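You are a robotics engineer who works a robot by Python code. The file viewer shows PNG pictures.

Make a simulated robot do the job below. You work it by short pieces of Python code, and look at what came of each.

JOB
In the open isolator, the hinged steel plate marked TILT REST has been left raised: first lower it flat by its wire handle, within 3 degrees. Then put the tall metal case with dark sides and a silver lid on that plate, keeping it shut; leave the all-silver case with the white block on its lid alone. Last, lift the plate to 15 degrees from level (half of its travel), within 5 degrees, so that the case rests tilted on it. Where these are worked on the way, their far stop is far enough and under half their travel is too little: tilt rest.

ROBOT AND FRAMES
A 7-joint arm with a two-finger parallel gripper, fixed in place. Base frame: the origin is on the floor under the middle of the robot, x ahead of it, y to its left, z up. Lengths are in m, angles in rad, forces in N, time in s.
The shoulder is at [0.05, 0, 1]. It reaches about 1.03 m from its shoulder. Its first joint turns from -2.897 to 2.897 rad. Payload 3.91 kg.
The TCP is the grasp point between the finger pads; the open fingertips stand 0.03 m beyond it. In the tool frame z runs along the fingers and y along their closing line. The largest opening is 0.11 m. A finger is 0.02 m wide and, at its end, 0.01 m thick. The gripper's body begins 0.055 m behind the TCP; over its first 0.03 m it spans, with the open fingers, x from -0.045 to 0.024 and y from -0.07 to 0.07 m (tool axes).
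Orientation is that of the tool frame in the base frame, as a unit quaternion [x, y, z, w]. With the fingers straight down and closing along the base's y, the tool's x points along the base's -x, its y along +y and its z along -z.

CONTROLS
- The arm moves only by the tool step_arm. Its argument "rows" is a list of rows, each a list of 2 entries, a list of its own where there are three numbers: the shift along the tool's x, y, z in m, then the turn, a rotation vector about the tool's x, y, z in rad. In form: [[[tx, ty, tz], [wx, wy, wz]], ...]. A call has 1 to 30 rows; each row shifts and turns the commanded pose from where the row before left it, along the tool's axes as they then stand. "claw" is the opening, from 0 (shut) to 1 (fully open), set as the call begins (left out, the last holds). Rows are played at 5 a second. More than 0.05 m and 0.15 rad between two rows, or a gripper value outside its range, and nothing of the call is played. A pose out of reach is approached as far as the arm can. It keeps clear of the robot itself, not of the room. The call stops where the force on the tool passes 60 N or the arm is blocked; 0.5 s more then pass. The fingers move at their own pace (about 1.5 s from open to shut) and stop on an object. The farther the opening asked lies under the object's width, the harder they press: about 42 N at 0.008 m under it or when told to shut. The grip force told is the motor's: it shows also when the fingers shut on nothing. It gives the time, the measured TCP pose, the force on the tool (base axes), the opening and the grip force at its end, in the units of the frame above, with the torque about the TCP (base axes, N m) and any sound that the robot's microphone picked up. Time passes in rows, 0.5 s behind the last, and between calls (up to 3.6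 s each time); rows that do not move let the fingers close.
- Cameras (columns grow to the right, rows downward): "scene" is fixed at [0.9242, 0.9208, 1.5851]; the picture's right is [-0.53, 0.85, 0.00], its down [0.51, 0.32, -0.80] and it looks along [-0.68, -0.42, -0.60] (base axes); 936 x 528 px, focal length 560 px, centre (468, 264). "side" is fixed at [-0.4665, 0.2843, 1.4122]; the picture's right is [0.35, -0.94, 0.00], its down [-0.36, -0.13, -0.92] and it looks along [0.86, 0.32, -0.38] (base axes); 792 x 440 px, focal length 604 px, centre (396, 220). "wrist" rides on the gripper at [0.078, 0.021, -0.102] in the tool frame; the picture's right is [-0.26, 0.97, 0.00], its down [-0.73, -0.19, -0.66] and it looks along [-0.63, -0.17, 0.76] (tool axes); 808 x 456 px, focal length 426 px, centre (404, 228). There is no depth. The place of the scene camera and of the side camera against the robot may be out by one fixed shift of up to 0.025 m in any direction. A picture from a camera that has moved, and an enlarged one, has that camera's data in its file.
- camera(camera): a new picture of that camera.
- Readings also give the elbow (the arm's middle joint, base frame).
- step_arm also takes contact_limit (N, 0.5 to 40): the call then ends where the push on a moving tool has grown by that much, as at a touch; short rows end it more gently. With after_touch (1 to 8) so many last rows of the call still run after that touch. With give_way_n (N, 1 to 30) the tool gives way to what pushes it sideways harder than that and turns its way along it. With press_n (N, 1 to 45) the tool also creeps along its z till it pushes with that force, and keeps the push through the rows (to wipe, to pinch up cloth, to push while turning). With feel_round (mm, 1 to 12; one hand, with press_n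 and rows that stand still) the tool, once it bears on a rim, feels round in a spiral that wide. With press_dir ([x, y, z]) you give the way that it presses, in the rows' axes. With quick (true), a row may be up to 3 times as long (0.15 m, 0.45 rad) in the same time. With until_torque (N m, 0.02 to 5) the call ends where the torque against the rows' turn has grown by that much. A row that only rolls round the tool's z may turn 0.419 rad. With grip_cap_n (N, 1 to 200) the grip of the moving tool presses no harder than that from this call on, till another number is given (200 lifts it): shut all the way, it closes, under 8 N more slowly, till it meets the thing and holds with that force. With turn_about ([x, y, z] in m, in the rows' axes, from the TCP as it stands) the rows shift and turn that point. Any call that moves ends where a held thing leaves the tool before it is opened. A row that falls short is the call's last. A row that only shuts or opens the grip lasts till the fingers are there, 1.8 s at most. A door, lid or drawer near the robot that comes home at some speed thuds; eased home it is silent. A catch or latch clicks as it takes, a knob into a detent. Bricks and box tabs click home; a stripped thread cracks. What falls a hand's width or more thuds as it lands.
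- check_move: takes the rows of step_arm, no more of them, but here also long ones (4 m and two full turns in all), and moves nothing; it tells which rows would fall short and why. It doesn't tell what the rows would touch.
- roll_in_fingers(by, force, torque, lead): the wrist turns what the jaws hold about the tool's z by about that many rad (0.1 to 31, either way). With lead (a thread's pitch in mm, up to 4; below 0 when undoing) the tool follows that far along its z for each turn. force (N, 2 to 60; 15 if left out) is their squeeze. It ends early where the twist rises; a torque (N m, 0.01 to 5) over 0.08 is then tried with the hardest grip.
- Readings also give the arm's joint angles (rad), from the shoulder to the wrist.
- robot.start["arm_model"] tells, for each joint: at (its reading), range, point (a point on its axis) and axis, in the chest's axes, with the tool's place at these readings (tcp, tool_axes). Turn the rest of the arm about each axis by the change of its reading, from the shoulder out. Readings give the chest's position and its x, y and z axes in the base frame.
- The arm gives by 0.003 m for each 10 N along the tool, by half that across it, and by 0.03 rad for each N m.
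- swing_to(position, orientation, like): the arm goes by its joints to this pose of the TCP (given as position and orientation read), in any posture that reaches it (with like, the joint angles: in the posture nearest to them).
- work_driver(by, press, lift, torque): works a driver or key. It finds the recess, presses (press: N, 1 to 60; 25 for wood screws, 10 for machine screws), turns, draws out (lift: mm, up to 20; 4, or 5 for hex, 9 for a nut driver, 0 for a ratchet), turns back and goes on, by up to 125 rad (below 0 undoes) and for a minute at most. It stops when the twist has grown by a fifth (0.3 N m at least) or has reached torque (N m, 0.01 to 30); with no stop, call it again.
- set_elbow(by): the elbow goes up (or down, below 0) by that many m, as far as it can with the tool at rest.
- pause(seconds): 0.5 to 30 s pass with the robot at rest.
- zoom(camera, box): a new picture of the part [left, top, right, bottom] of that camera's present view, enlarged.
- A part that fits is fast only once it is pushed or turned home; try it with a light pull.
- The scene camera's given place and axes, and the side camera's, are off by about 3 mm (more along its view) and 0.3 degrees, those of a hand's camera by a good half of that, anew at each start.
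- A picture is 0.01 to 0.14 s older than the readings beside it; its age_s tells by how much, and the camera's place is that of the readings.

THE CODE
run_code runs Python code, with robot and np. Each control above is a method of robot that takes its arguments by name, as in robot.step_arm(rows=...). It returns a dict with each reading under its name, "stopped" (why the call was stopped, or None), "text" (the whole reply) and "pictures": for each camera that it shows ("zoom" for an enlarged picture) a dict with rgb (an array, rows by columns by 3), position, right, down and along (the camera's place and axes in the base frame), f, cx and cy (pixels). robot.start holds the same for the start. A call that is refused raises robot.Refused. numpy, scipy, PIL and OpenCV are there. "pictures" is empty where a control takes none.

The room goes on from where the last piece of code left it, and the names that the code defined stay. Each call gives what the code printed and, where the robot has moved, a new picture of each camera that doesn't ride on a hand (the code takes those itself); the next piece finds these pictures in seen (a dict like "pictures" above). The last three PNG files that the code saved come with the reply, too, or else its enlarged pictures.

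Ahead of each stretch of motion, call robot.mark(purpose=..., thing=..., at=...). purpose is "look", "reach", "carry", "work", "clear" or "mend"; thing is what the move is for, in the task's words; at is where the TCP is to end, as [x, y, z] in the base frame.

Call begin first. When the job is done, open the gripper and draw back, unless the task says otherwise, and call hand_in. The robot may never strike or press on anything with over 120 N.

Request:
begin()

```text
The code runs in /workdir/runs/start0.
t: 0.0
position: [0.0772, 0.4463, 1.3091]
orientation: [0.0, 1.0, 0.0, 0.0]
wrist_force: [-0.6, 0.8, 0.9]
moment: [0.02, 0.01, -0.02]
gripper_width: 0.1102
grasp_force: 0.1
joint angles: [-1.482, 0.038, 0.031, 1.388, -0.002, 1.716, 1.513]
elbow: [0.0538, 0.0554, 1.4206]
chest position: [-0.0002, 0.0002, 1.0001]
chest axes: [[1.0, 0.0004, 0.0], [-0.0004, 1.0, -0.0001], [0.0, 0.0001, 1.0]]
at 0 s; pictures: scene, side
```

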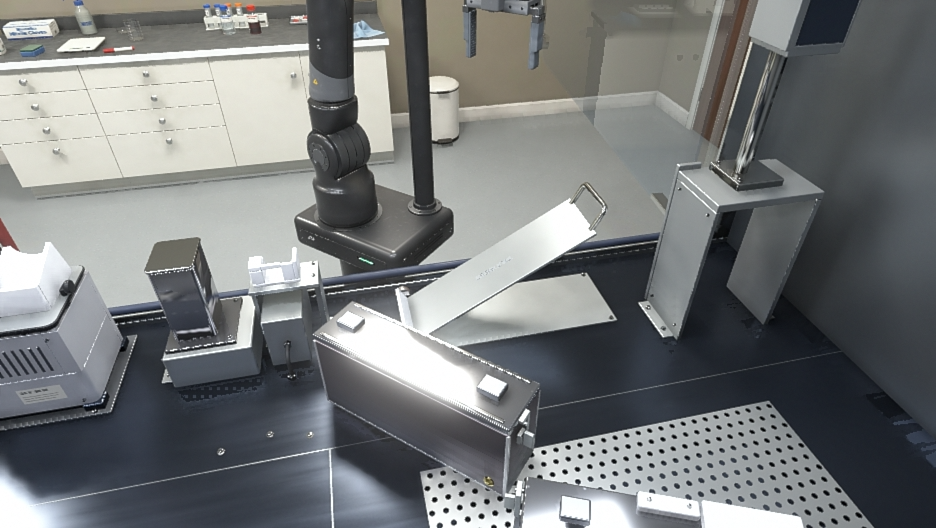

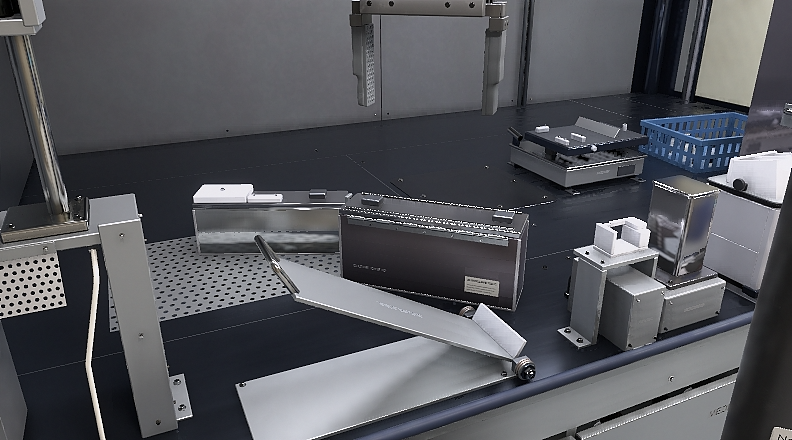

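```python
print(robot.start.keys())
print(robot.start['arm_model'])
from PIL import Image
for k,v in robot.start['pictures'].items():
    print(k,{a:b for a,b in v.items() if a!='rgb'})
w=robot.camera(camera='wrist')
print(w['text'])
p=w['pictures']['wrist']; print({a:b for a,b in p.items() if a!='rgb'})
Image.fromarray(p['rgb']).save('w0.png')
z=robot.zoom(camera='scene',box=[380,160,640,360])
Image.fromarray(z['pictures']['zoom']['rgb']).save('z1.png'); print({a:b for a,b in z['pictures']['zoom'].items() if a!='rgb'}, z['pictures']['zoom']['rgb'].shape)
z=robot.zoom(camera='side',box=[220,170,560,440])
Image.fromarray(z['pictures']['zoom']['rgb']).save('z2.png')
```

```text
dict_keys(['stopped', 'text', 't', 'position', 'orientation', 'wrist_force', 'moment', 'gripper_width', 'grasp_force', 'joint angles', 'elbow', 'chest position', 'chest axes', 'pictures', 'arm_model'])
{'at': [-1.48248, 0.03822, 0.03124, 1.38789, -0.00122, 1.71548, 1.5132], 'range': [[-2.86234, 2.86234], [-1.46608, 2.05949], [-2.56563, 2.56563], [0.03491, 2.56563], [-2.86234, 2.86234], [-2.00713, 2.00713], [-3.00197, 3.00197]], 'point': [[0.05, -0.0001, -0.1798], [0.05, -0.0001, 0.0002], [0.0504, 0.0047, 0.1261], [0.0537, 0.0554, 0.4184], [0.0606, 0.1762, 0.4761], [0.076, 0.4449, 0.5153], [0.076, 0.4449, 0.4453]], 'axis': [[0.0, 0.0001, -1.0], [-0.9961, 0.0882, 0.0], [0.0034, 0.038, 0.9993], [-0.9984, 0.057, 0.0012], [0.0566, 0.9879, 0.1443], [-0.9984, 0.0572, -0.0001], [0.0001, 0.0001, -1.0]], 'slides': [False, False, False, False, False, False, False], 'tcp': [0.076, 0.4449, 0.3103], 'tool_axes': [[-1.0, -0.0004, -0.0001], [-0.0004, 1.0, 0.0001], [0.0001, 0.0001, -1.0]]}
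scene {'position': array([0.9242, 0.9208, 1.5851]), 'right': array([-0.5302,  0.8479,  0.    ]), 'down': array([ 0.5092,  0.3184, -0.7996]), 'along': array([-0.678 , -0.4239, -0.6005]), 'f': 560.1, 'cx': 468.0, 'cy': 264.0, 'age_s': 0.073}
wrist {'position': array([-4.0000e-04,  4.6630e-01,  1.4105e+00]), 'right': array([ 2.571e-01,  9.664e-01, -1.000e-04]), 'down': array([ 0.7295, -0.1941,  0.6558]), 'along': array([ 0.6337, -0.1687, -0.7549]), 'f': 426.0, 'cx': 404.0, 'cy': 228.0, 'age_s': 0.025}
side {'position': array([-0.4665,  0.2843,  1.4122]), 'right': array([ 0.3495, -0.9369,  0.    ]), 'down': array([-0.3605, -0.1345, -0.923 ]), 'along': array([ 0.8648,  0.3226, -0.3848]), 'f': 604.4, 'cx': 396.0, 'cy': 220.0, 'age_s': 0.073}
taken
{'position': array([-4.0000e-04,  4.6630e-01,  1.4105e+00]), 'right': array([ 2.571e-01,  9.664e-01, -1.000e-04]), 'down': array([ 0.7295, -0.1941,  0.6558]), 'along': array([ 0.6337, -0.1687, -0.7549]), 'f': 426.0, 'cx': 404.0, 'cy': 228.0, 'age_s': 0.025}
{'position': array([0.9242, 0.9208, 1.5851]), 'right': array([-0.5302,  0.8479,  0.    ]), 'down': array([ 0.5092,  0.3184, -0.7996]), 'along': array([-0.678 , -0.4239, -0.6005]), 'f': 1478.8, 'cx': 357.1, 'cy': 274.6, 'age_s': 0.073} (528, 936, 3)
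at 0 s; pictures: w0.png, z1.png, z2.png
```

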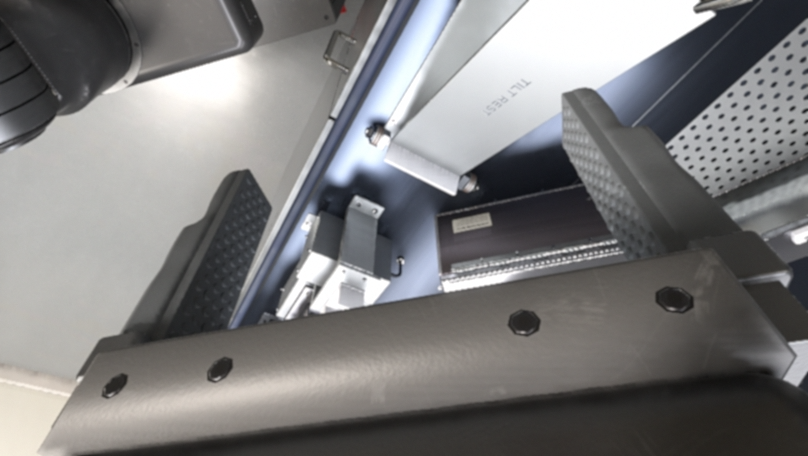

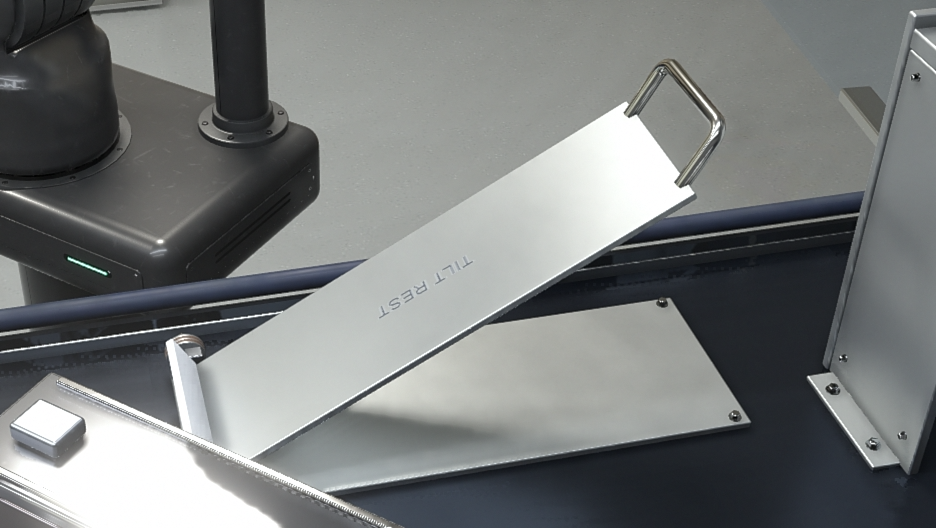

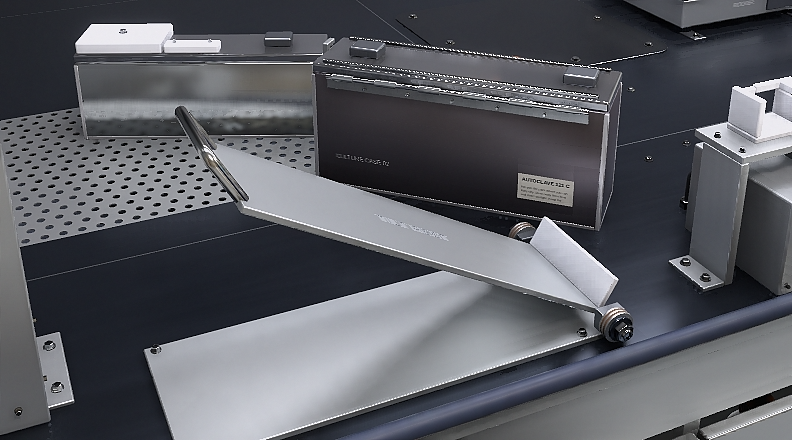

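```python
Z={}
def zm(name,cam,box):
    z=robot.zoom(camera=cam,box=box)['pictures']['zoom']
    Z[name]=z
    Image.fromarray(z['rgb']).save(name+'.png')
    print(name,z['rgb'].shape,z['f'],z['cx'],z['cy'])
    return z
zm('sc_h','scene',[530,165,686,253])
zm('sd_h','side',[225,225,357,311])
zm('sd_g','side',[440,295,572,390])
Z['w0']=p
Z['sc0']=robot.start['pictures']['scene'];Z['sd0']=robot.start['pictures']['side']
```

```text
sc_h (528, 936, 3) 3360.8 -372.0 594.0
sd_h (440, 792, 3) 3092.5 933.2 -25.6
sd_g (440, 792, 3) 2799.5 -113.5 -347.4
at 0 s; pictures: sc_h.png, sd_h.png, sd_g.png
```

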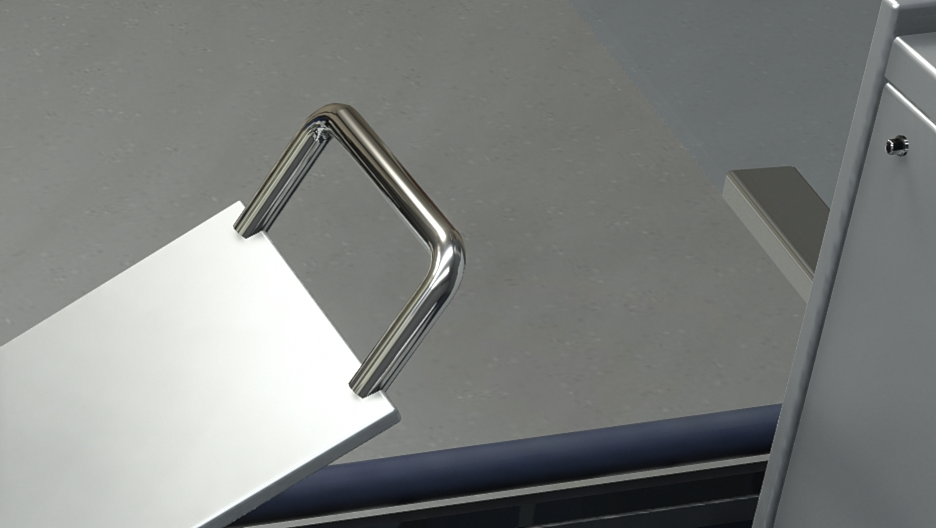

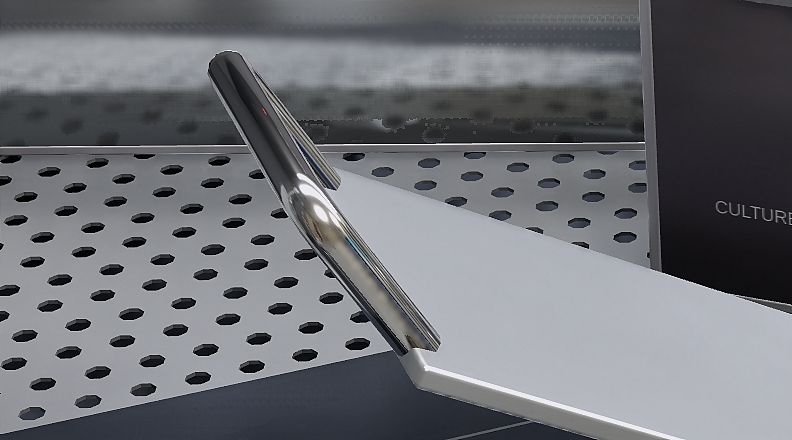

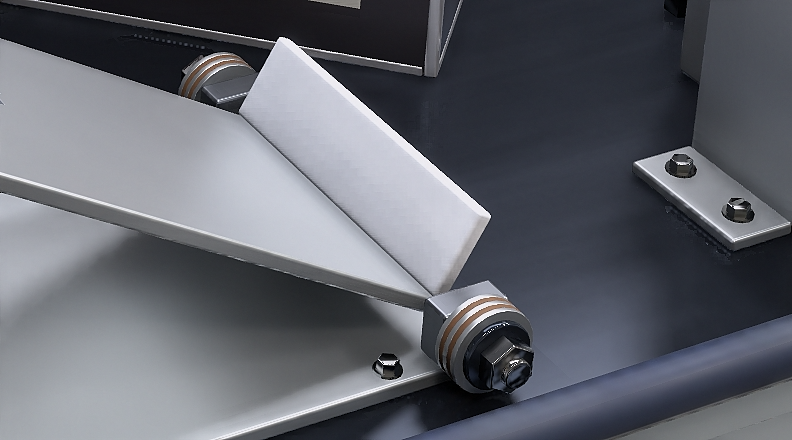

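```python
zm('sc_c','scene',[290,270,570,510])
zm('sd_c','side',[325,180,545,320])
zm('sc_g','scene',[370,265,526,353])
```

```text
sc_c (528, 936, 3) 1232.3 551.6 -13.2
sd_c (440, 792, 3) 1899.7 273.4 125.7
sc_g (528, 936, 3) 3360.8 588.0 -6.0
at 0 s; pictures: sc_c.png, sd_c.png, sc_g.png
```

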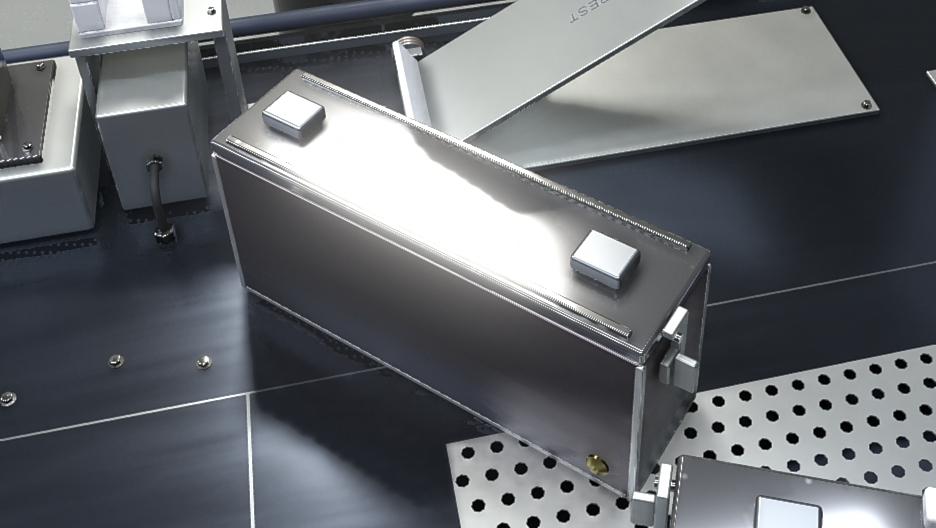

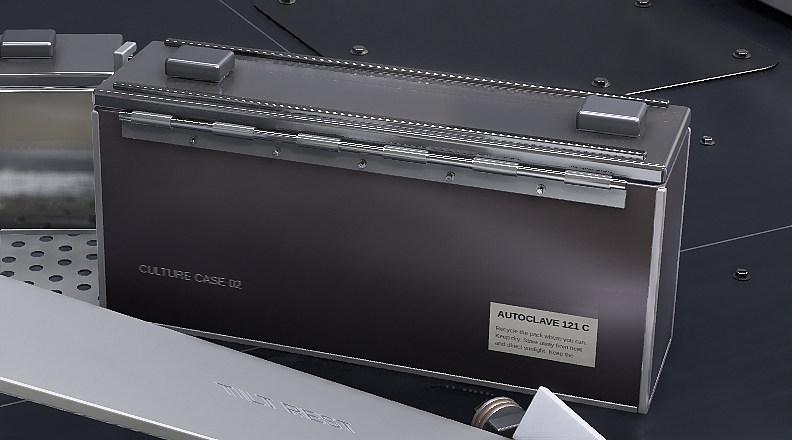

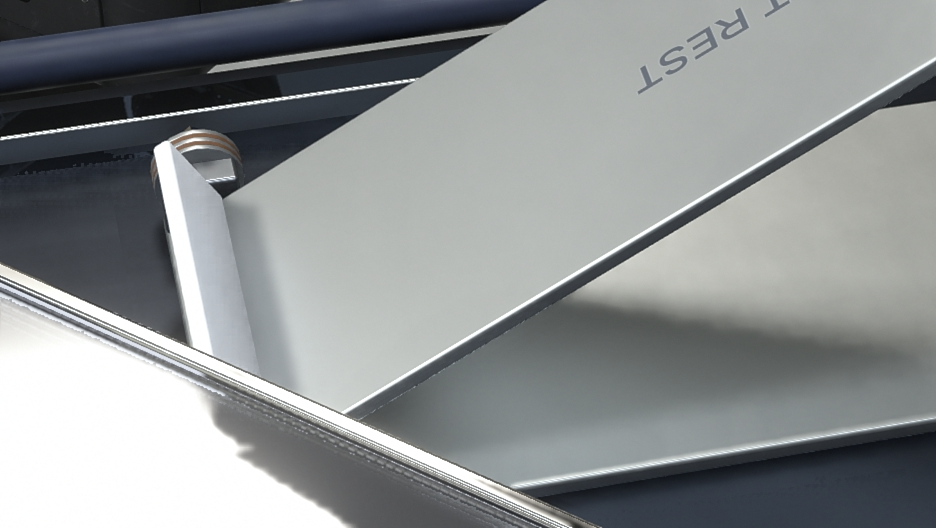

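```python
zm('sc_b','scene',[555,255,711,343])
zm('sd_b','side',[130,350,292,440])
zm('sc_e','scene',[460,380,616,500])
```

```text
sc_b (528, 936, 3) 3360.8 -522.0 54.0
sd_b (440, 792, 3) 2955.1 1300.4 -635.6
sc_e (528, 936, 3) 2464.6 160.0 -510.4
at 0 s; pictures: sc_b.png, sd_b.png, sc_e.png
```

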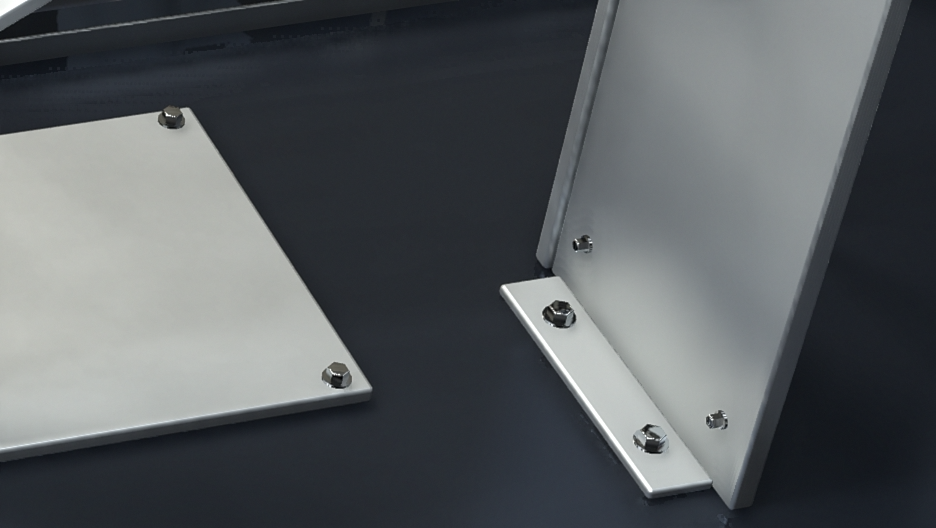

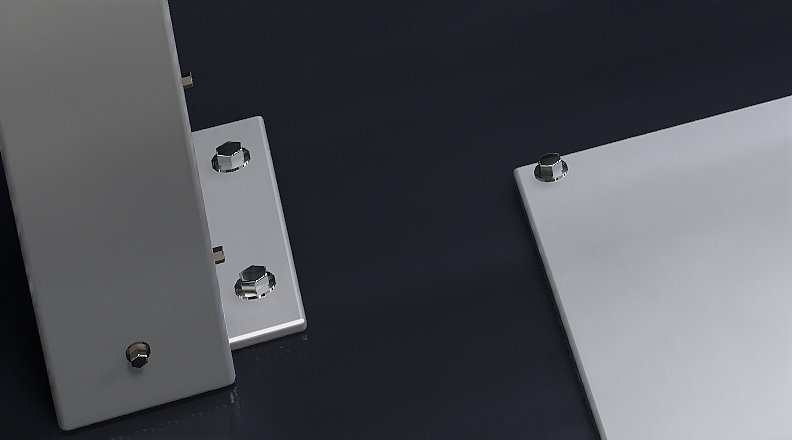

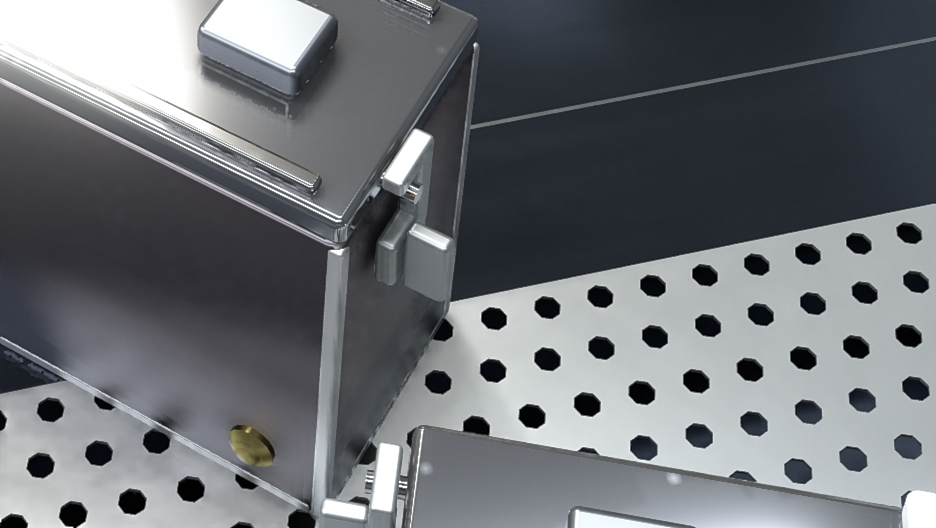

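```python
def ray(n,u,v):
    c=Z[n]; d=np.array(c['along'])+np.array(c['right'])*(u-c['cx'])/c['f']+np.array(c['down'])*(v-c['cy'])/c['f']
    return np.array(c['position'],float),d/np.linalg.norm(d)
def tri(*obs):
    A=np.zeros((3,3));b=np.zeros(3);R=[ray(*o) for o in obs]
    for o,d in R:
        M=np.eye(3)-np.outer(d,d);A+=M;b+=M@o
    x=np.linalg.solve(A,b)
    return x,[float(np.linalg.norm(np.cross(x-o,d))) for o,d in R]
def proj(n,x):
    c=Z[n];r=np.array(x)-c['position'];z=r@c['along']
    return np.array([c['cx']+c['f']*(r@c['right'])/z,c['cy']+c['f']*(r@c['down'])/z])
def onz(n,u,v,z):
    o,d=ray(n,u,v);return o+d*(z-o[2])/d[2]
np.set_printoptions(precision=4,suppress=True)
OBS=dict(
bolt=[('sc_b',337,369),('sd_b',549,158)],
bcor=[('sc_b',371,390),('sd_b',514,170)],
f1=[('sc_b',651,432),('sd_b',230,147)],
f2=[('sc_b',560,308),('sd_b',254,272)],
pc_near=[('sc_h',240,201),('sd_h',424,369)],
h_near=[('sc_h',332,115),('sd_h',300,200)],
h_far=[('sc_h',452,250),('sd_h',225,62)],
A=[('sc_c',297,69),('sd_c',664,167)],
B=[('sc_c',211,141),('sd_c',690,108)],
C=[('sc_c',643,352),('sd_c',155,42)],
D=[('sc_c',711,251),('sd_c',95,90)],
k1=[('sc_c',294,108),('sd_c',612,104)],
k2=[('sc_c',606,252),('sd_c',200,55)],
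lip=[('sc_g',163,143),('sd_g',487,215)],
lipb=[('sc_g',224,197),('sd_g',437,293)],
)
P={}
for k,o in OBS.items():
    P[k],e=tri(*o);print(k,P[k],np.array(e),proj('w0',P[k]))
```

```text
bolt [0.1145 0.7333 0.8709] [0. 0.] [685.5591 -87.1003]
bcor [0.1121 0.7443 0.8655] [0.0002 0.0002] [694.9142 -93.9018]
f1 [0.0884 0.8252 0.8689] [0.0001 0.0001] [ 793.26   -151.0748]
f2 [0.0461 0.7831 0.8687] [0.0002 0.0002] [ 756.04   -195.5847]
pc_near [0.0638 0.6045 1.0621] [0.0001 0.0001] [631.9943 -88.7666]
h_near [0.0634 0.6311 1.0998] [0.0016 0.0016] [706.7876 -98.0617]
h_far [0.1207 0.6886 1.1006] [0. 0.] [787.6464 -18.3736]
A [0.4541 0.4112 1.0102] [0.0012 0.0012] [449.2599 284.6656]
B [0.5404 0.4117 1.0104] [0.0014 0.0014] [460.2126 320.97  ]
C [0.5359 0.7369 1.0104] [0.001 0.001] [689.4067 282.5271]
D [0.4502 0.7369 1.0105] [0.001 0.001] [700.6696 238.8885]
k1 [0.497  0.4482 1.0241] [0.0015 0.0015] [481.1526 306.8865]
k2 [0.4937 0.6889 1.0229] [0.0006 0.0006] [660.5769 275.2992]
lip [0.2982 0.369  0.9085] [0.0015 0.0015] [391.498  160.6263]
lipb [0.2866 0.3815 0.8836] [0.0022 0.0022] [398.1718 142.1048]
at 0 s; pictures: none, as the robot has not moved
```

```python
zm('w_g','wrist',[350,105,540,245])
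zm('w_h','wrist',[640,0,808,95])
zm('w_c','wrist',[420,170,660,305])
```

```text
w_g (456, 808, 3) 1387.5 270.5 400.6
w_h (456, 808, 3) 2044.7 -1131.2 1094.4
w_c (456, 808, 3) 1434.1 -53.9 196.0
at 0 s; pictures: w_g.png, w_h.png, w_c.png
```

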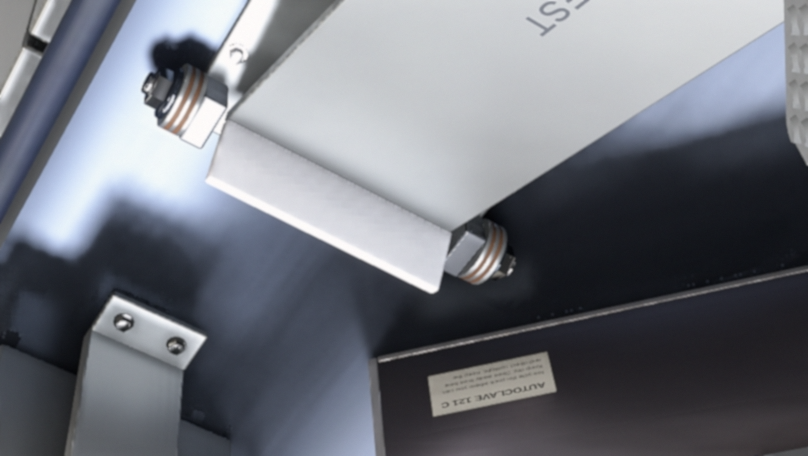

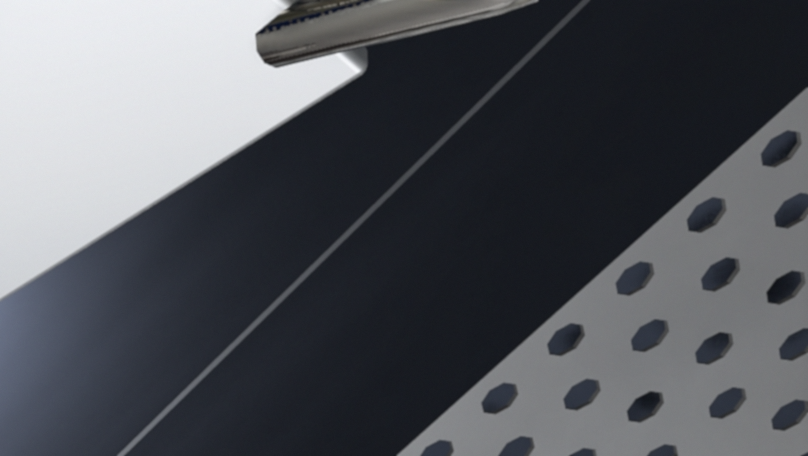

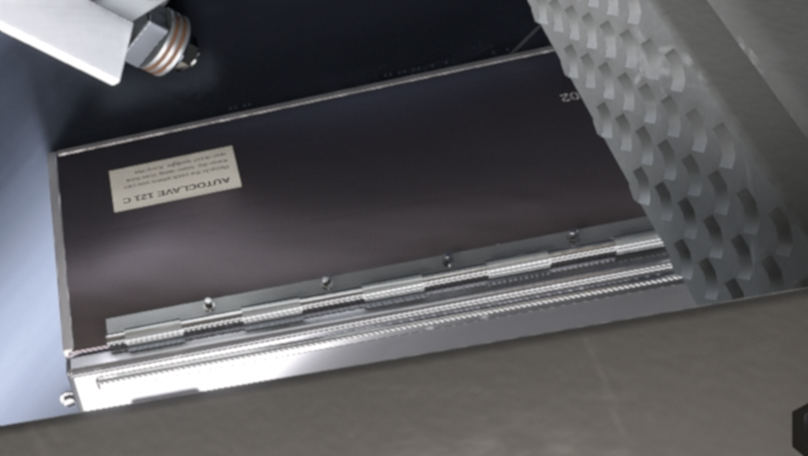

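```python
zm('sc_f','scene',[430,0,586,88])
zm('sd_f','side',[330,10,528,120])
tcp0=np.array(robot.start['position'])
for s in(-1,1):
  for dx in(-0.01,0.01):
    x=tcp0+[dx,s*0.055,-0.03]
    print(s,dx,proj('sc_f',x),proj('sd_f',x),proj('w0',x))
```

```text
sc_f (528, 936, 3) 3360.8 228.0 1584.0
sd_f (440, 792, 3) 2417.8 264.0 840.0
-1 -0.01 [246.4078 359.9515] [645.1721 469.1692] [252.2911 166.5848]
-1 0.01 [210.1379 378.019 ] [663.4295 449.6529] [276.8685 208.3736]
1 -0.01 [579.8562 424.2746] [194.3859 430.3679] [564.2798  91.3964]
1 0.01 [546.6327 444.1876] [224.557  413.1241] [565.349  144.8008]
at 0 s; pictures: sc_f.png, sd_f.png
```

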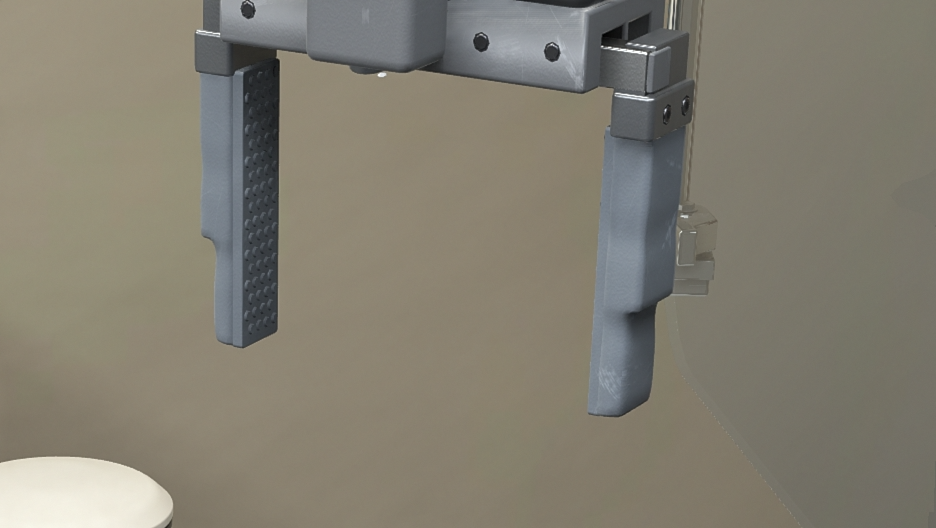

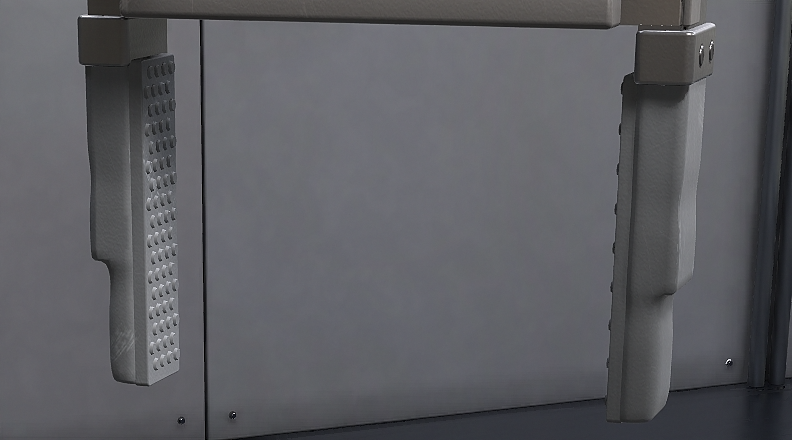

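```python
from scipy.optimize import least_squares
from scipy.spatial.transform import Rotation as Rot
F=[('sc_f',-1,-.01,277,331),('sc_f',-1,.01,242,348),('sc_f',1,.01,588,414),('sd_f',-1,-.01,607,421),('sd_f',1,-.01,148,386),('sd_f',1,.01,179,370)]
def r1(S): return np.concatenate([proj(n,tcp0+[dx,s*.0555,-.03]-S)-[u,v] for n,s,dx,u,v in F])
s=least_squares(r1,[0,0,0]);print(s.x,s.fun)
S=s.x
for k,n in [('lip','w_g'),('lipb','w_g'),('A','w_c')]:
    print(k,proj(n,P[k]+S))
zm('sd_k','side',[540,310,672,383])
zm('sd_t','side',[360,280,492,353])
zm('sc_t','scene',[440,230,596,318])
zm('w_t','wrist',[440,55,575,131])
```

```text
[ 0.0008 -0.0107 -0.0101] [ 0.7212 -1.2487 -0.4777 -0.4216 -1.5321 -0.466  -4.4625  1.3435  1.5182
  0.0062  2.0335  0.0152]
lip [206.8406 175.6339]
lipb [228.5741 116.3854]
A [ 72.1689 374.3882]
sd_k (440, 792, 3) 3626.7 -864.0 -539.0
sd_t (440, 792, 3) 3626.7 216.0 -359.0
sc_t (528, 936, 3) 3360.8 168.0 204.0
w_t (456, 808, 3) 2549.6 -215.5 1036.0
at 0 s; pictures: sd_t.png, sc_t.png, w_t.png
```

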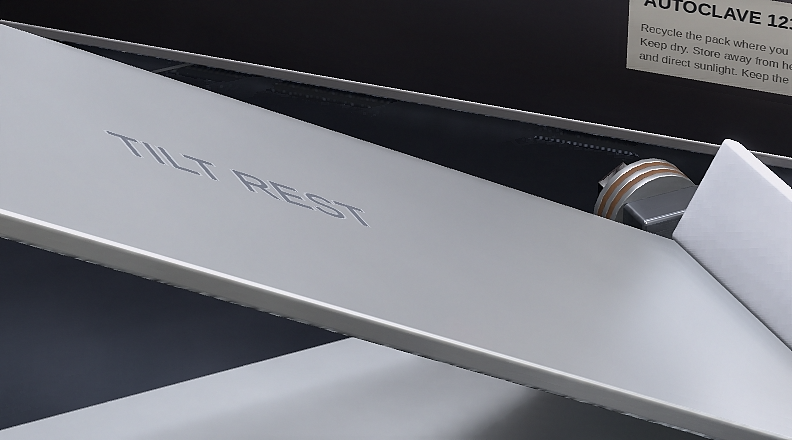

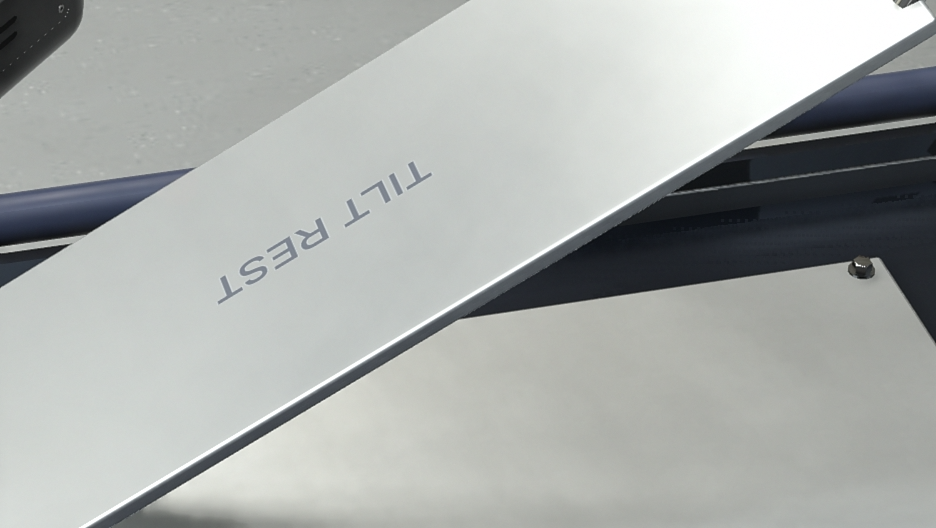

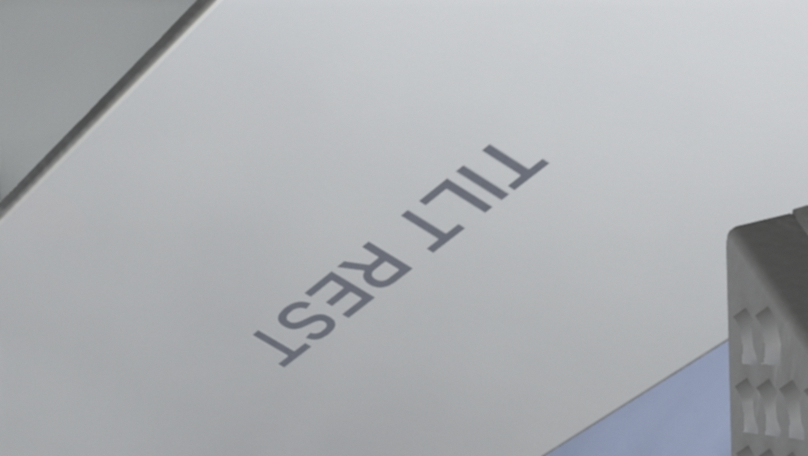

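```python
OBS.update(dict(
T1=[('sd_t',106,131),('sc_t',431,173),('w_t',548,161)],
T2=[('sd_t',368,208),('sc_t',217,304),('w_t',281,366)],
lip=[('sc_g',163,143),('sd_g',487,215),('w_g',207,180)],
lipf=[('sd_g',284,38),('w_g',437,292)],
lipb=[('sc_g',224,197),('w_g',228,120)],
lipbf=[('sd_g',239,113),('w_g',451,232)],
pc_far=[('sc_h',397,410),('w_h',364,70)],
hb=[('sd_g',518,375),('w_g',146,83)],
A0=[('sd_g',432,76),('w_g',374,359)],
l1=[('sd_c',491,302),('w_c',242,186)],l2=[('sd_c',599,317),('w_c',114,213)],l3=[('sd_c',595,368),('w_c',108,170)],l4=[('sd_c',488,351),('w_c',232,145)],
ft1=[('sd_g',681,160),('w_g',176,346)],ft2=[('sd_g',738,205),('w_g',123,323)],
bb=[('sd_g',388,361),('w_g',237,54)],
A=[('sc_c',297,69),('sd_c',664,167),('w_c',73,375)],
))
import copy
Z0=copy.deepcopy({k:{a:b for a,b in v.items() if a!='rgb'} for k,v in Z.items()})
def camkey(n): return 'sc' if n.startswith('sc') else 'sd' if n.startswith('sd') else 'w'
def fixcam(c,t,R):
    c['position']=np.array(c['position'])+t
    for a in('right','down','along'): c[a]=R@np.array(c[a])
def apply(x):
    global COR
    COR={'sc':(x[0:3]+x[3:6],Rot.from_rotvec(x[6:9]).as_matrix()),'sd':(x[0:3]+x[9:12],Rot.from_rotvec(x[12:15]).as_matrix()),'w':(x[15:18],Rot.from_rotvec(x[18:21]).as_matrix())}
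    for n in Z0:
        for a in('position','right','down','along'): Z[n][a]=Z0[n][a].copy()
        fixcam(Z[n],*COR[camkey(n)])
def res(x):
    apply(x)
    r=[x[0:3]/.02,x[3:6]/.003,x[6:9]/.004,x[9:12]/.003,x[12:15]/.004,x[15:18]/.0018,x[18:21]/.003]
    for k,o in OBS.items():
        X,e=tri(*o); sg=.0015 if k in('h_near','h_far','k1','k2','hb') else .0007
        for ob in o:
            oo,d=ray(*ob); r.append(np.cross(X-oo,d)/sg)
    for n,s,dx,u,v in F:
        oo,d=ray(n,u,v); r.append(np.cross(tcp0+[dx,s*.0555,-.03]-oo,d)/.0012)
    return np.concatenate(r)
sol=least_squares(res,np.r_[S,np.zeros(18)],x_scale=.003);apply(sol.x);print(sol.x.reshape(-1,3),sol.cost)
for k,o in OBS.items():
    P[k],e=tri(*o);print(k,P[k],np.array(e))
```

```text
[[ 0.0067 -0.009  -0.011 ]
 [-0.0005 -0.0002  0.0002]
 [-0.0029  0.0013 -0.0017]
 [ 0.0006  0.     -0.0005]
 [ 0.0012  0.0011  0.0008]
 [ 0.0003  0.0008  0.0008]
 [ 0.0014 -0.0011  0.0003]] 6.897727411161055
bolt [0.1188 0.7234 0.8613] [0.0002 0.0002]
bcor [0.1164 0.7345 0.8558] [0.0001 0.0001]
f1 [0.093  0.8154 0.8591] [0.0001 0.0001]
f2 [0.0507 0.7733 0.8591] [0.0001 0.0001]
pc_near [0.0673 0.5945 1.0524] [0. 0.]
h_near [0.0669 0.6211 1.09  ] [0.0014 0.0014]
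h_far [0.1244 0.6787 1.0905] [0.0002 0.0002]
A [0.4577 0.4019 1.    ] [0.0004 0.0002 0.0002]
B [0.5441 0.4022 1.0001] [0.0002 0.0002]
C [0.5399 0.7271 0.9995] [0.0001 0.0001]
D [0.4541 0.727  0.9997] [0.0003 0.0003]
k1 [0.5006 0.4387 1.0138] [0.0001 0.0001]
k2 [0.4976 0.6791 1.0121] [0.0003 0.0003]
lip [0.3019 0.3596 0.8993] [0.0003 0.0001 0.0003]
lipb [0.2898 0.3722 0.874 ] [0.0006 0.0006]
T1 [0.2025 0.5498 0.9814] [0.0002 0.0004 0.0002]
T2 [0.2492 0.5031 0.9437] [0.0008 0.0003 0.0005]
lipf [0.387  0.4441 0.8987] [0. 0.]
lipbf [0.3734 0.4555 0.8736] [0.0001 0.0001]
pc_far [0.1515 0.6786 1.0523] [0.0002 0.0002]
hb [0.2667 0.3416 0.868 ] [0.0004 0.0004]
A0 [0.4565 0.402  0.8524] [0.0005 0.0005]
l1 [0.454  0.4893 0.9065] [0. 0.]
l2 [0.4528 0.4291 0.9091] [0.0001 0.0001]
l3 [0.4528 0.4291 0.8776] [0.0002 0.0002]
l4 [0.4545 0.4895 0.8754] [0.0003 0.0003]
ft1 [0.4135 0.3083 0.863 ] [0.0003 0.0003]
ft2 [0.3928 0.2872 0.8626] [0.0001 0.0001]
bb [0.2669 0.3818 0.8624] [0.0004 0.0004]
at 0 s; pictures: none, as the robot has not moved
```

```python
def zm(name,cam,box):
    z=robot.zoom(camera=cam,box=box)['pictures']['zoom']
    if cam!='wrist': fixcam(z,*COR['sc' if cam=='scene' else 'sd'])
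    Z[name]=z
    Image.fromarray(z['rgb']).save(name+'.png')
    return z
zm('sc_s','scene',[600,130,900,350])
zm('sd_s','side',[0,150,250,290])
zm('sc_u','scene',[520,0,936,235]);
```

```text
at 0 s; pictures: sc_s.png, sd_s.png, sc_u.png
```

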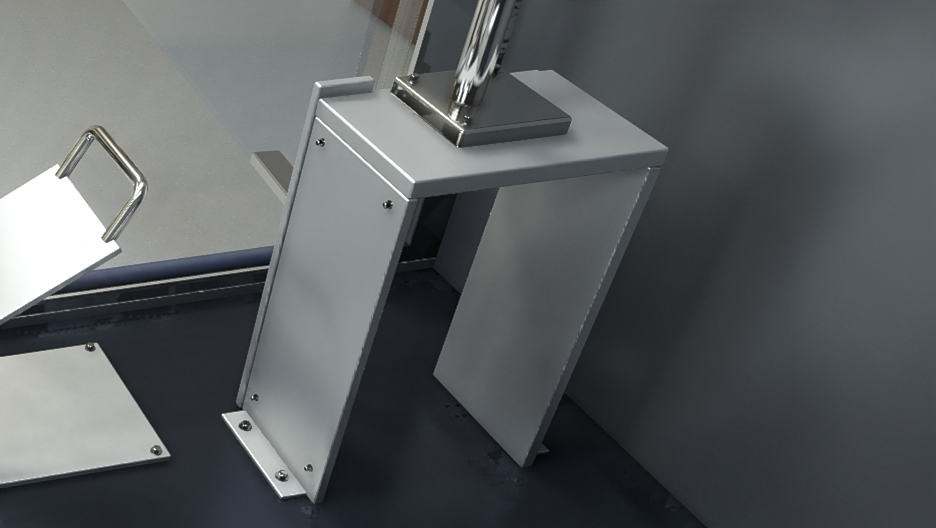

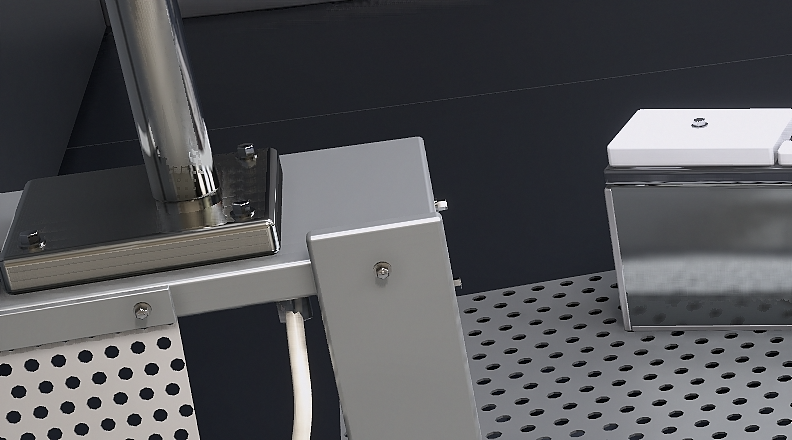

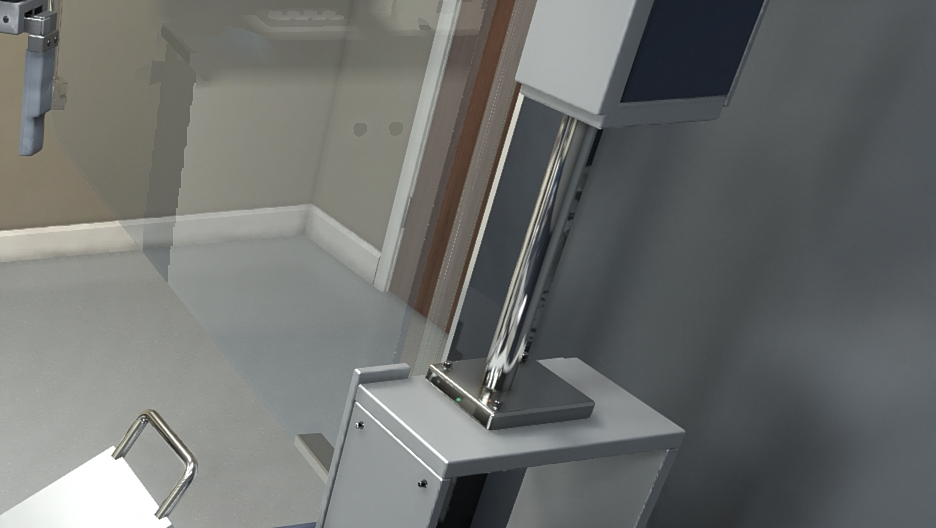

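```python
zm('sd_u','side',[0,0,200,111])
zm('sc_v','scene',[710,0,900,107]);
```

```text
at 0 s; pictures: sd_u.png, sc_v.png
```

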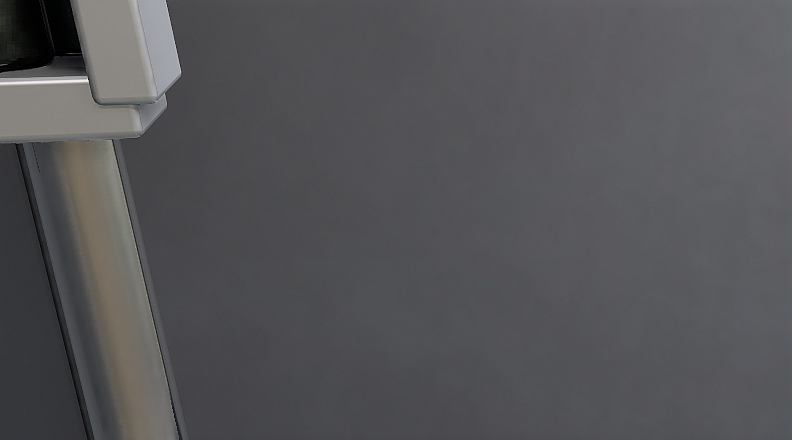

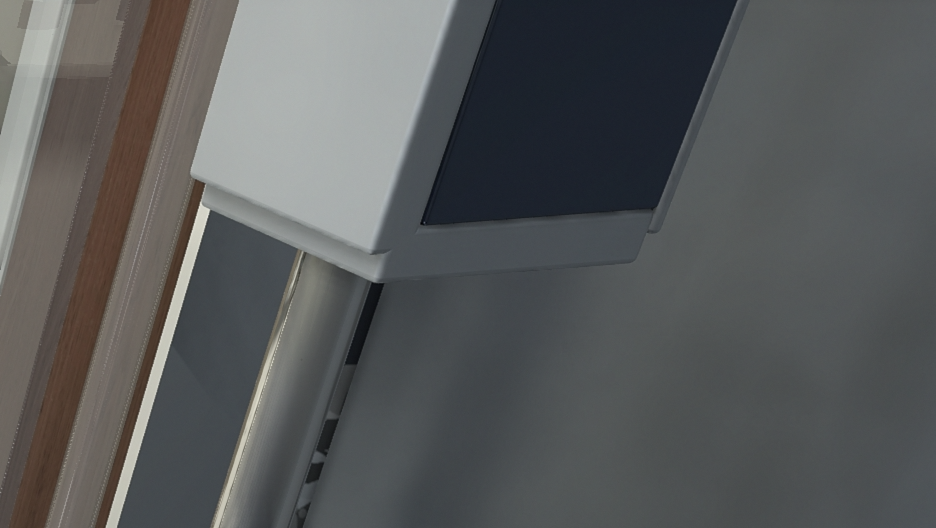

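```python
U=np.array([-1,1,0])/2**.5;A_=np.array([1,1,0])/2**.5;ZZ=np.array([0,0,1.])
def uaz(x): return np.array([x@U,x@A_,x[2]])
def xyz(u,a,z): return u*U+a*A_+z*ZZ
for k in P: print(k,uaz(P[k]))
for k,o in dict(st_far=[('sc_s',414,182),('sd_s',422,137)],st_near=[('sc_s',316,84),('sd_s',441,214)],st_n2=[('sc_s',371,76),('sd_s',308,237)],
  box_n=[('sc_v',192,176),('sd_u',158,100)],box_f=[('sc_v',373,253),('sd_u',181,76)],bot=[('sc_b',537,261),('sd_b',234,381)]).items():
    x,e=tri(*o);print(k,x,uaz(x),e)
def onx(n,u,v,x):
    o,d=ray(n,u,v);return o+d*(x-o[0])/d[0]
for q in[(452,240),(414,226),(432,137),(403,185),(447,297)]: print(q,onx('sc_e',*q,0.497),onx('sc_e',*q,0.48))
print('silver',tri(('sc_e',415,428),('sd_c',110,75)), onz('sd_s',628,331,.853),onz('sc_e',415,428,.97))
print('rail',uaz(onz('sd_g',600,390,.865)),uaz(onz('sc_g',200,45,.865)))
```

```text
bolt [0.4276 0.5955 0.8613]
bcor [0.4371 0.6016 0.8558]
f1 [0.5108 0.6423 0.8591]
f2 [0.511  0.5826 0.8591]
pc_near [0.3728 0.468  1.0524]
h_near [0.3919 0.4865 1.09  ]
h_far [0.3919 0.5679 1.0905]
A [-0.0395  0.6078  1.    ]
B [-0.1003  0.6692  1.0001]
C [0.1324 0.8959 0.9995]
D [0.193  0.8352 0.9997]
k1 [-0.0438  0.6642  1.0138]
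k2 [0.1283 0.832  1.0121]
lip [0.0408 0.4677 0.8993]
lipb [0.0582 0.4681 0.874 ]
T1 [0.2456 0.532  0.9814]
T2 [0.1795 0.532  0.9437]
lipf [0.0404 0.5876 0.8987]
lipbf [0.0581 0.5861 0.8736]
pc_far [0.3727 0.587  1.0523]
hb [0.0529 0.4301 0.868 ]
A0 [-0.0385  0.607   0.8524]
l1 [0.025  0.667  0.9065]
l2 [-0.0168  0.6236  0.9091]
l3 [-0.0168  0.6236  0.8776]
l4 [0.0247 0.6676 0.8754]
ft1 [-0.0744  0.5104  0.863 ]
ft2 [-0.0747  0.4808  0.8626]
bb [0.0813 0.4587 0.8624]
st_far [0.1047 0.8451 1.1342] [0.5235 0.6716 1.1342] [0.0004452497048019684, 0.0004452497048018795]
st_near [0.0219 0.7588 1.1445] [0.5211 0.5521 1.1445] [0.00016545085955962984, 0.00016545085955982315]
st_n2 [-0.0099  0.7881  1.1445] [0.5643 0.5503 1.1445] [0.0007406993980163943, 0.0007406993980160481]
box_n [-0.0111  0.8074  1.3508] [0.5788 0.5631 1.3508] [0.0006180041665037259, 0.0006180041665039237]
box_f [0.0454 0.8641 1.3509] [0.5789 0.6431 1.3509] [0.0005831010577943878, 0.0005831010577942047]
bot [0.0211 0.7578 0.8507] [0.5209 0.5508 0.8507] [0.00021552147954702875, 0.0002155214795468745]
(452, 240) [0.497  0.7433 0.9525] [0.48   0.7367 0.9281]
(414, 226) [0.497  0.7307 0.9503] [0.48   0.7236 0.9258]
(432, 137) [0.497  0.7337 0.994 ] [0.48   0.7267 0.9712]
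(403, 185) [0.497  0.726  0.9666] [0.48   0.7187 0.9428]
(447, 297) [0.497  0.7438 0.9246] [0.48   0.7372 0.8991]
silver (array([0.564 , 0.7673, 0.9636]), [0.002429059854778186, 0.002429059854778313]) [0.4511 1.0491 0.853 ] [0.5689 0.7667 0.97  ]
rail [0.0325 0.4169 0.865 ] [0.0631 0.3752 0.865 ]
at 0 s; pictures: none, as the robot has not moved
```

```python
from scipy.spatial.transform import Slerp
from scipy.interpolate import PchipInterpolator, CubicSpline
last=robot.start
def pose(r): return np.array(r['position'],float),Rot.from_quat(r['orientation'])
CMD=pose(last)
def rows_from(p0,R0,poses):
    rows=[]
    for p,R in poses:
        rows.append([R0.inv().apply(p-p0).tolist(),(R0.inv()*R).as_rotvec().tolist()]);p0,R0=p,R
    return rows
def path(way,step=.04,ang=.12,start=None,nmin=3):
    W=[start or CMD]+list(way)
    d=[0]+[max(np.linalg.norm(W[i+1][0]-W[i][0])/step,(W[i][1].inv()*W[i+1][1]).magnitude()/ang,1e-3) for i in range(len(W)-1)]
    s=np.cumsum(d);pi=PchipInterpolator(s,np.array([w[0] for w in W]));sl=Slerp(s,Rot.concatenate([w[1] for w in W]))
    n=max(nmin,int(np.ceil(s[-1]))+2)
    while True:
        v=np.minimum(1,np.minimum(np.arange(1,n+1),np.arange(n,0,-1))/3.);t=np.clip(np.cumsum(v)/v.sum()*s[-1],0,s[-1])
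        ps=[(pi(x),sl(x)) for x in t];rw=rows_from(*W[0],ps)
        if max(np.linalg.norm(r[0]) for r in rw)<min(.049,step*1.2) and max(np.linalg.norm(r[1]) for r in rw)<.145: return ps
        n+=1
def show(r):
    p,R=pose(r);print('t',r['t'],'stop',r['stopped'],'p',p,'uaz',uaz(p),'F',r['wrist_force'],'M',r['moment'],'w',r['gripper_width'],'g',r['grasp_force'],'q',r['joint angles'],'el',r['elbow'])
    for l in r['text'].split('\n'):
        if l.split(':')[0] not in('t','position','orientation','wrist_force','moment','gripper_width','grasp_force','joint angles','elbow','chest position','chest axes'): print('  >',l)
def go(poses,**kw):
    global CMD,last
    r=robot.step_arm(rows=rows_from(*CMD,poses),**kw);last=r
    CMD=pose(r) if r['stopped'] else poses[-1]
    show(r);p,R=pose(r);print('  err',p-poses[-1][0],(R*poses[-1][1].inv()).as_rotvec());return r
def chk(poses,start=None): print(robot.check_move(rows=rows_from(*(start or CMD),poses))['text'])
def wpic(name):
    z=robot.camera(camera='wrist')['pictures']['wrist'];Z[name]=z;Image.fromarray(z['rgb']).save(name+'.png');return z
HU,HZ=0.053,0.868
TH0=np.radians(29.7)
rb=np.array([0.3919-HU,1.0903-HZ]);RB=np.linalg.norm(rb);AB=np.arctan2(rb[1],rb[0])-TH0
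def hpose(th,psi,phi,back=.01,a=.522):
    b=th-np.radians(psi);phi=np.radians(phi)
    y=np.cos(b)*U+np.sin(b)*ZZ;n=-np.sin(b)*U+np.cos(b)*ZZ;z=-np.cos(phi)*n+np.sin(phi)*A_
    bar=xyz(HU+RB*np.cos(th+AB),a,HZ+RB*np.sin(th+AB))
    return bar-back*z,Rot.from_matrix(np.c_[np.cross(y,z),y,z])
pre=hpose(TH0,10,30,back=.07)
ps=path([pre]);print(len(ps),pre[0])
chk(ps+[hpose(t,10,30) for t in np.linspace(TH0,0,6)])
robot.mark(purpose='reach',thing='wire handle of the tilt rest',at=hpose(TH0,10,30)[0].tolist())
go(ps,claw=.33);wpic('w1');
```

```text
10 [0.0817 0.607  1.1474]
every row is in reach
t 2.5 stop None p [0.0818 0.6068 1.1472] uaz [0.3712 0.4869 1.1472] F [0.1, -0.6, 0.0] M [0.01, 0.02, 0.02] w 0.0363 g 0.0 q [-1.471, 0.15, 0.108, 1.756, -0.274, 0.653, 1.054] el [0.0561, 0.1012, 1.4101]
  > joints allow a turn about the tool's z of: [2.094, -4.189]
  err [ 0.0001 -0.0002 -0.0002] [ 0.0005  0.0038 -0.0019]
at 3 s; pictures: scene, side, w1.png
```

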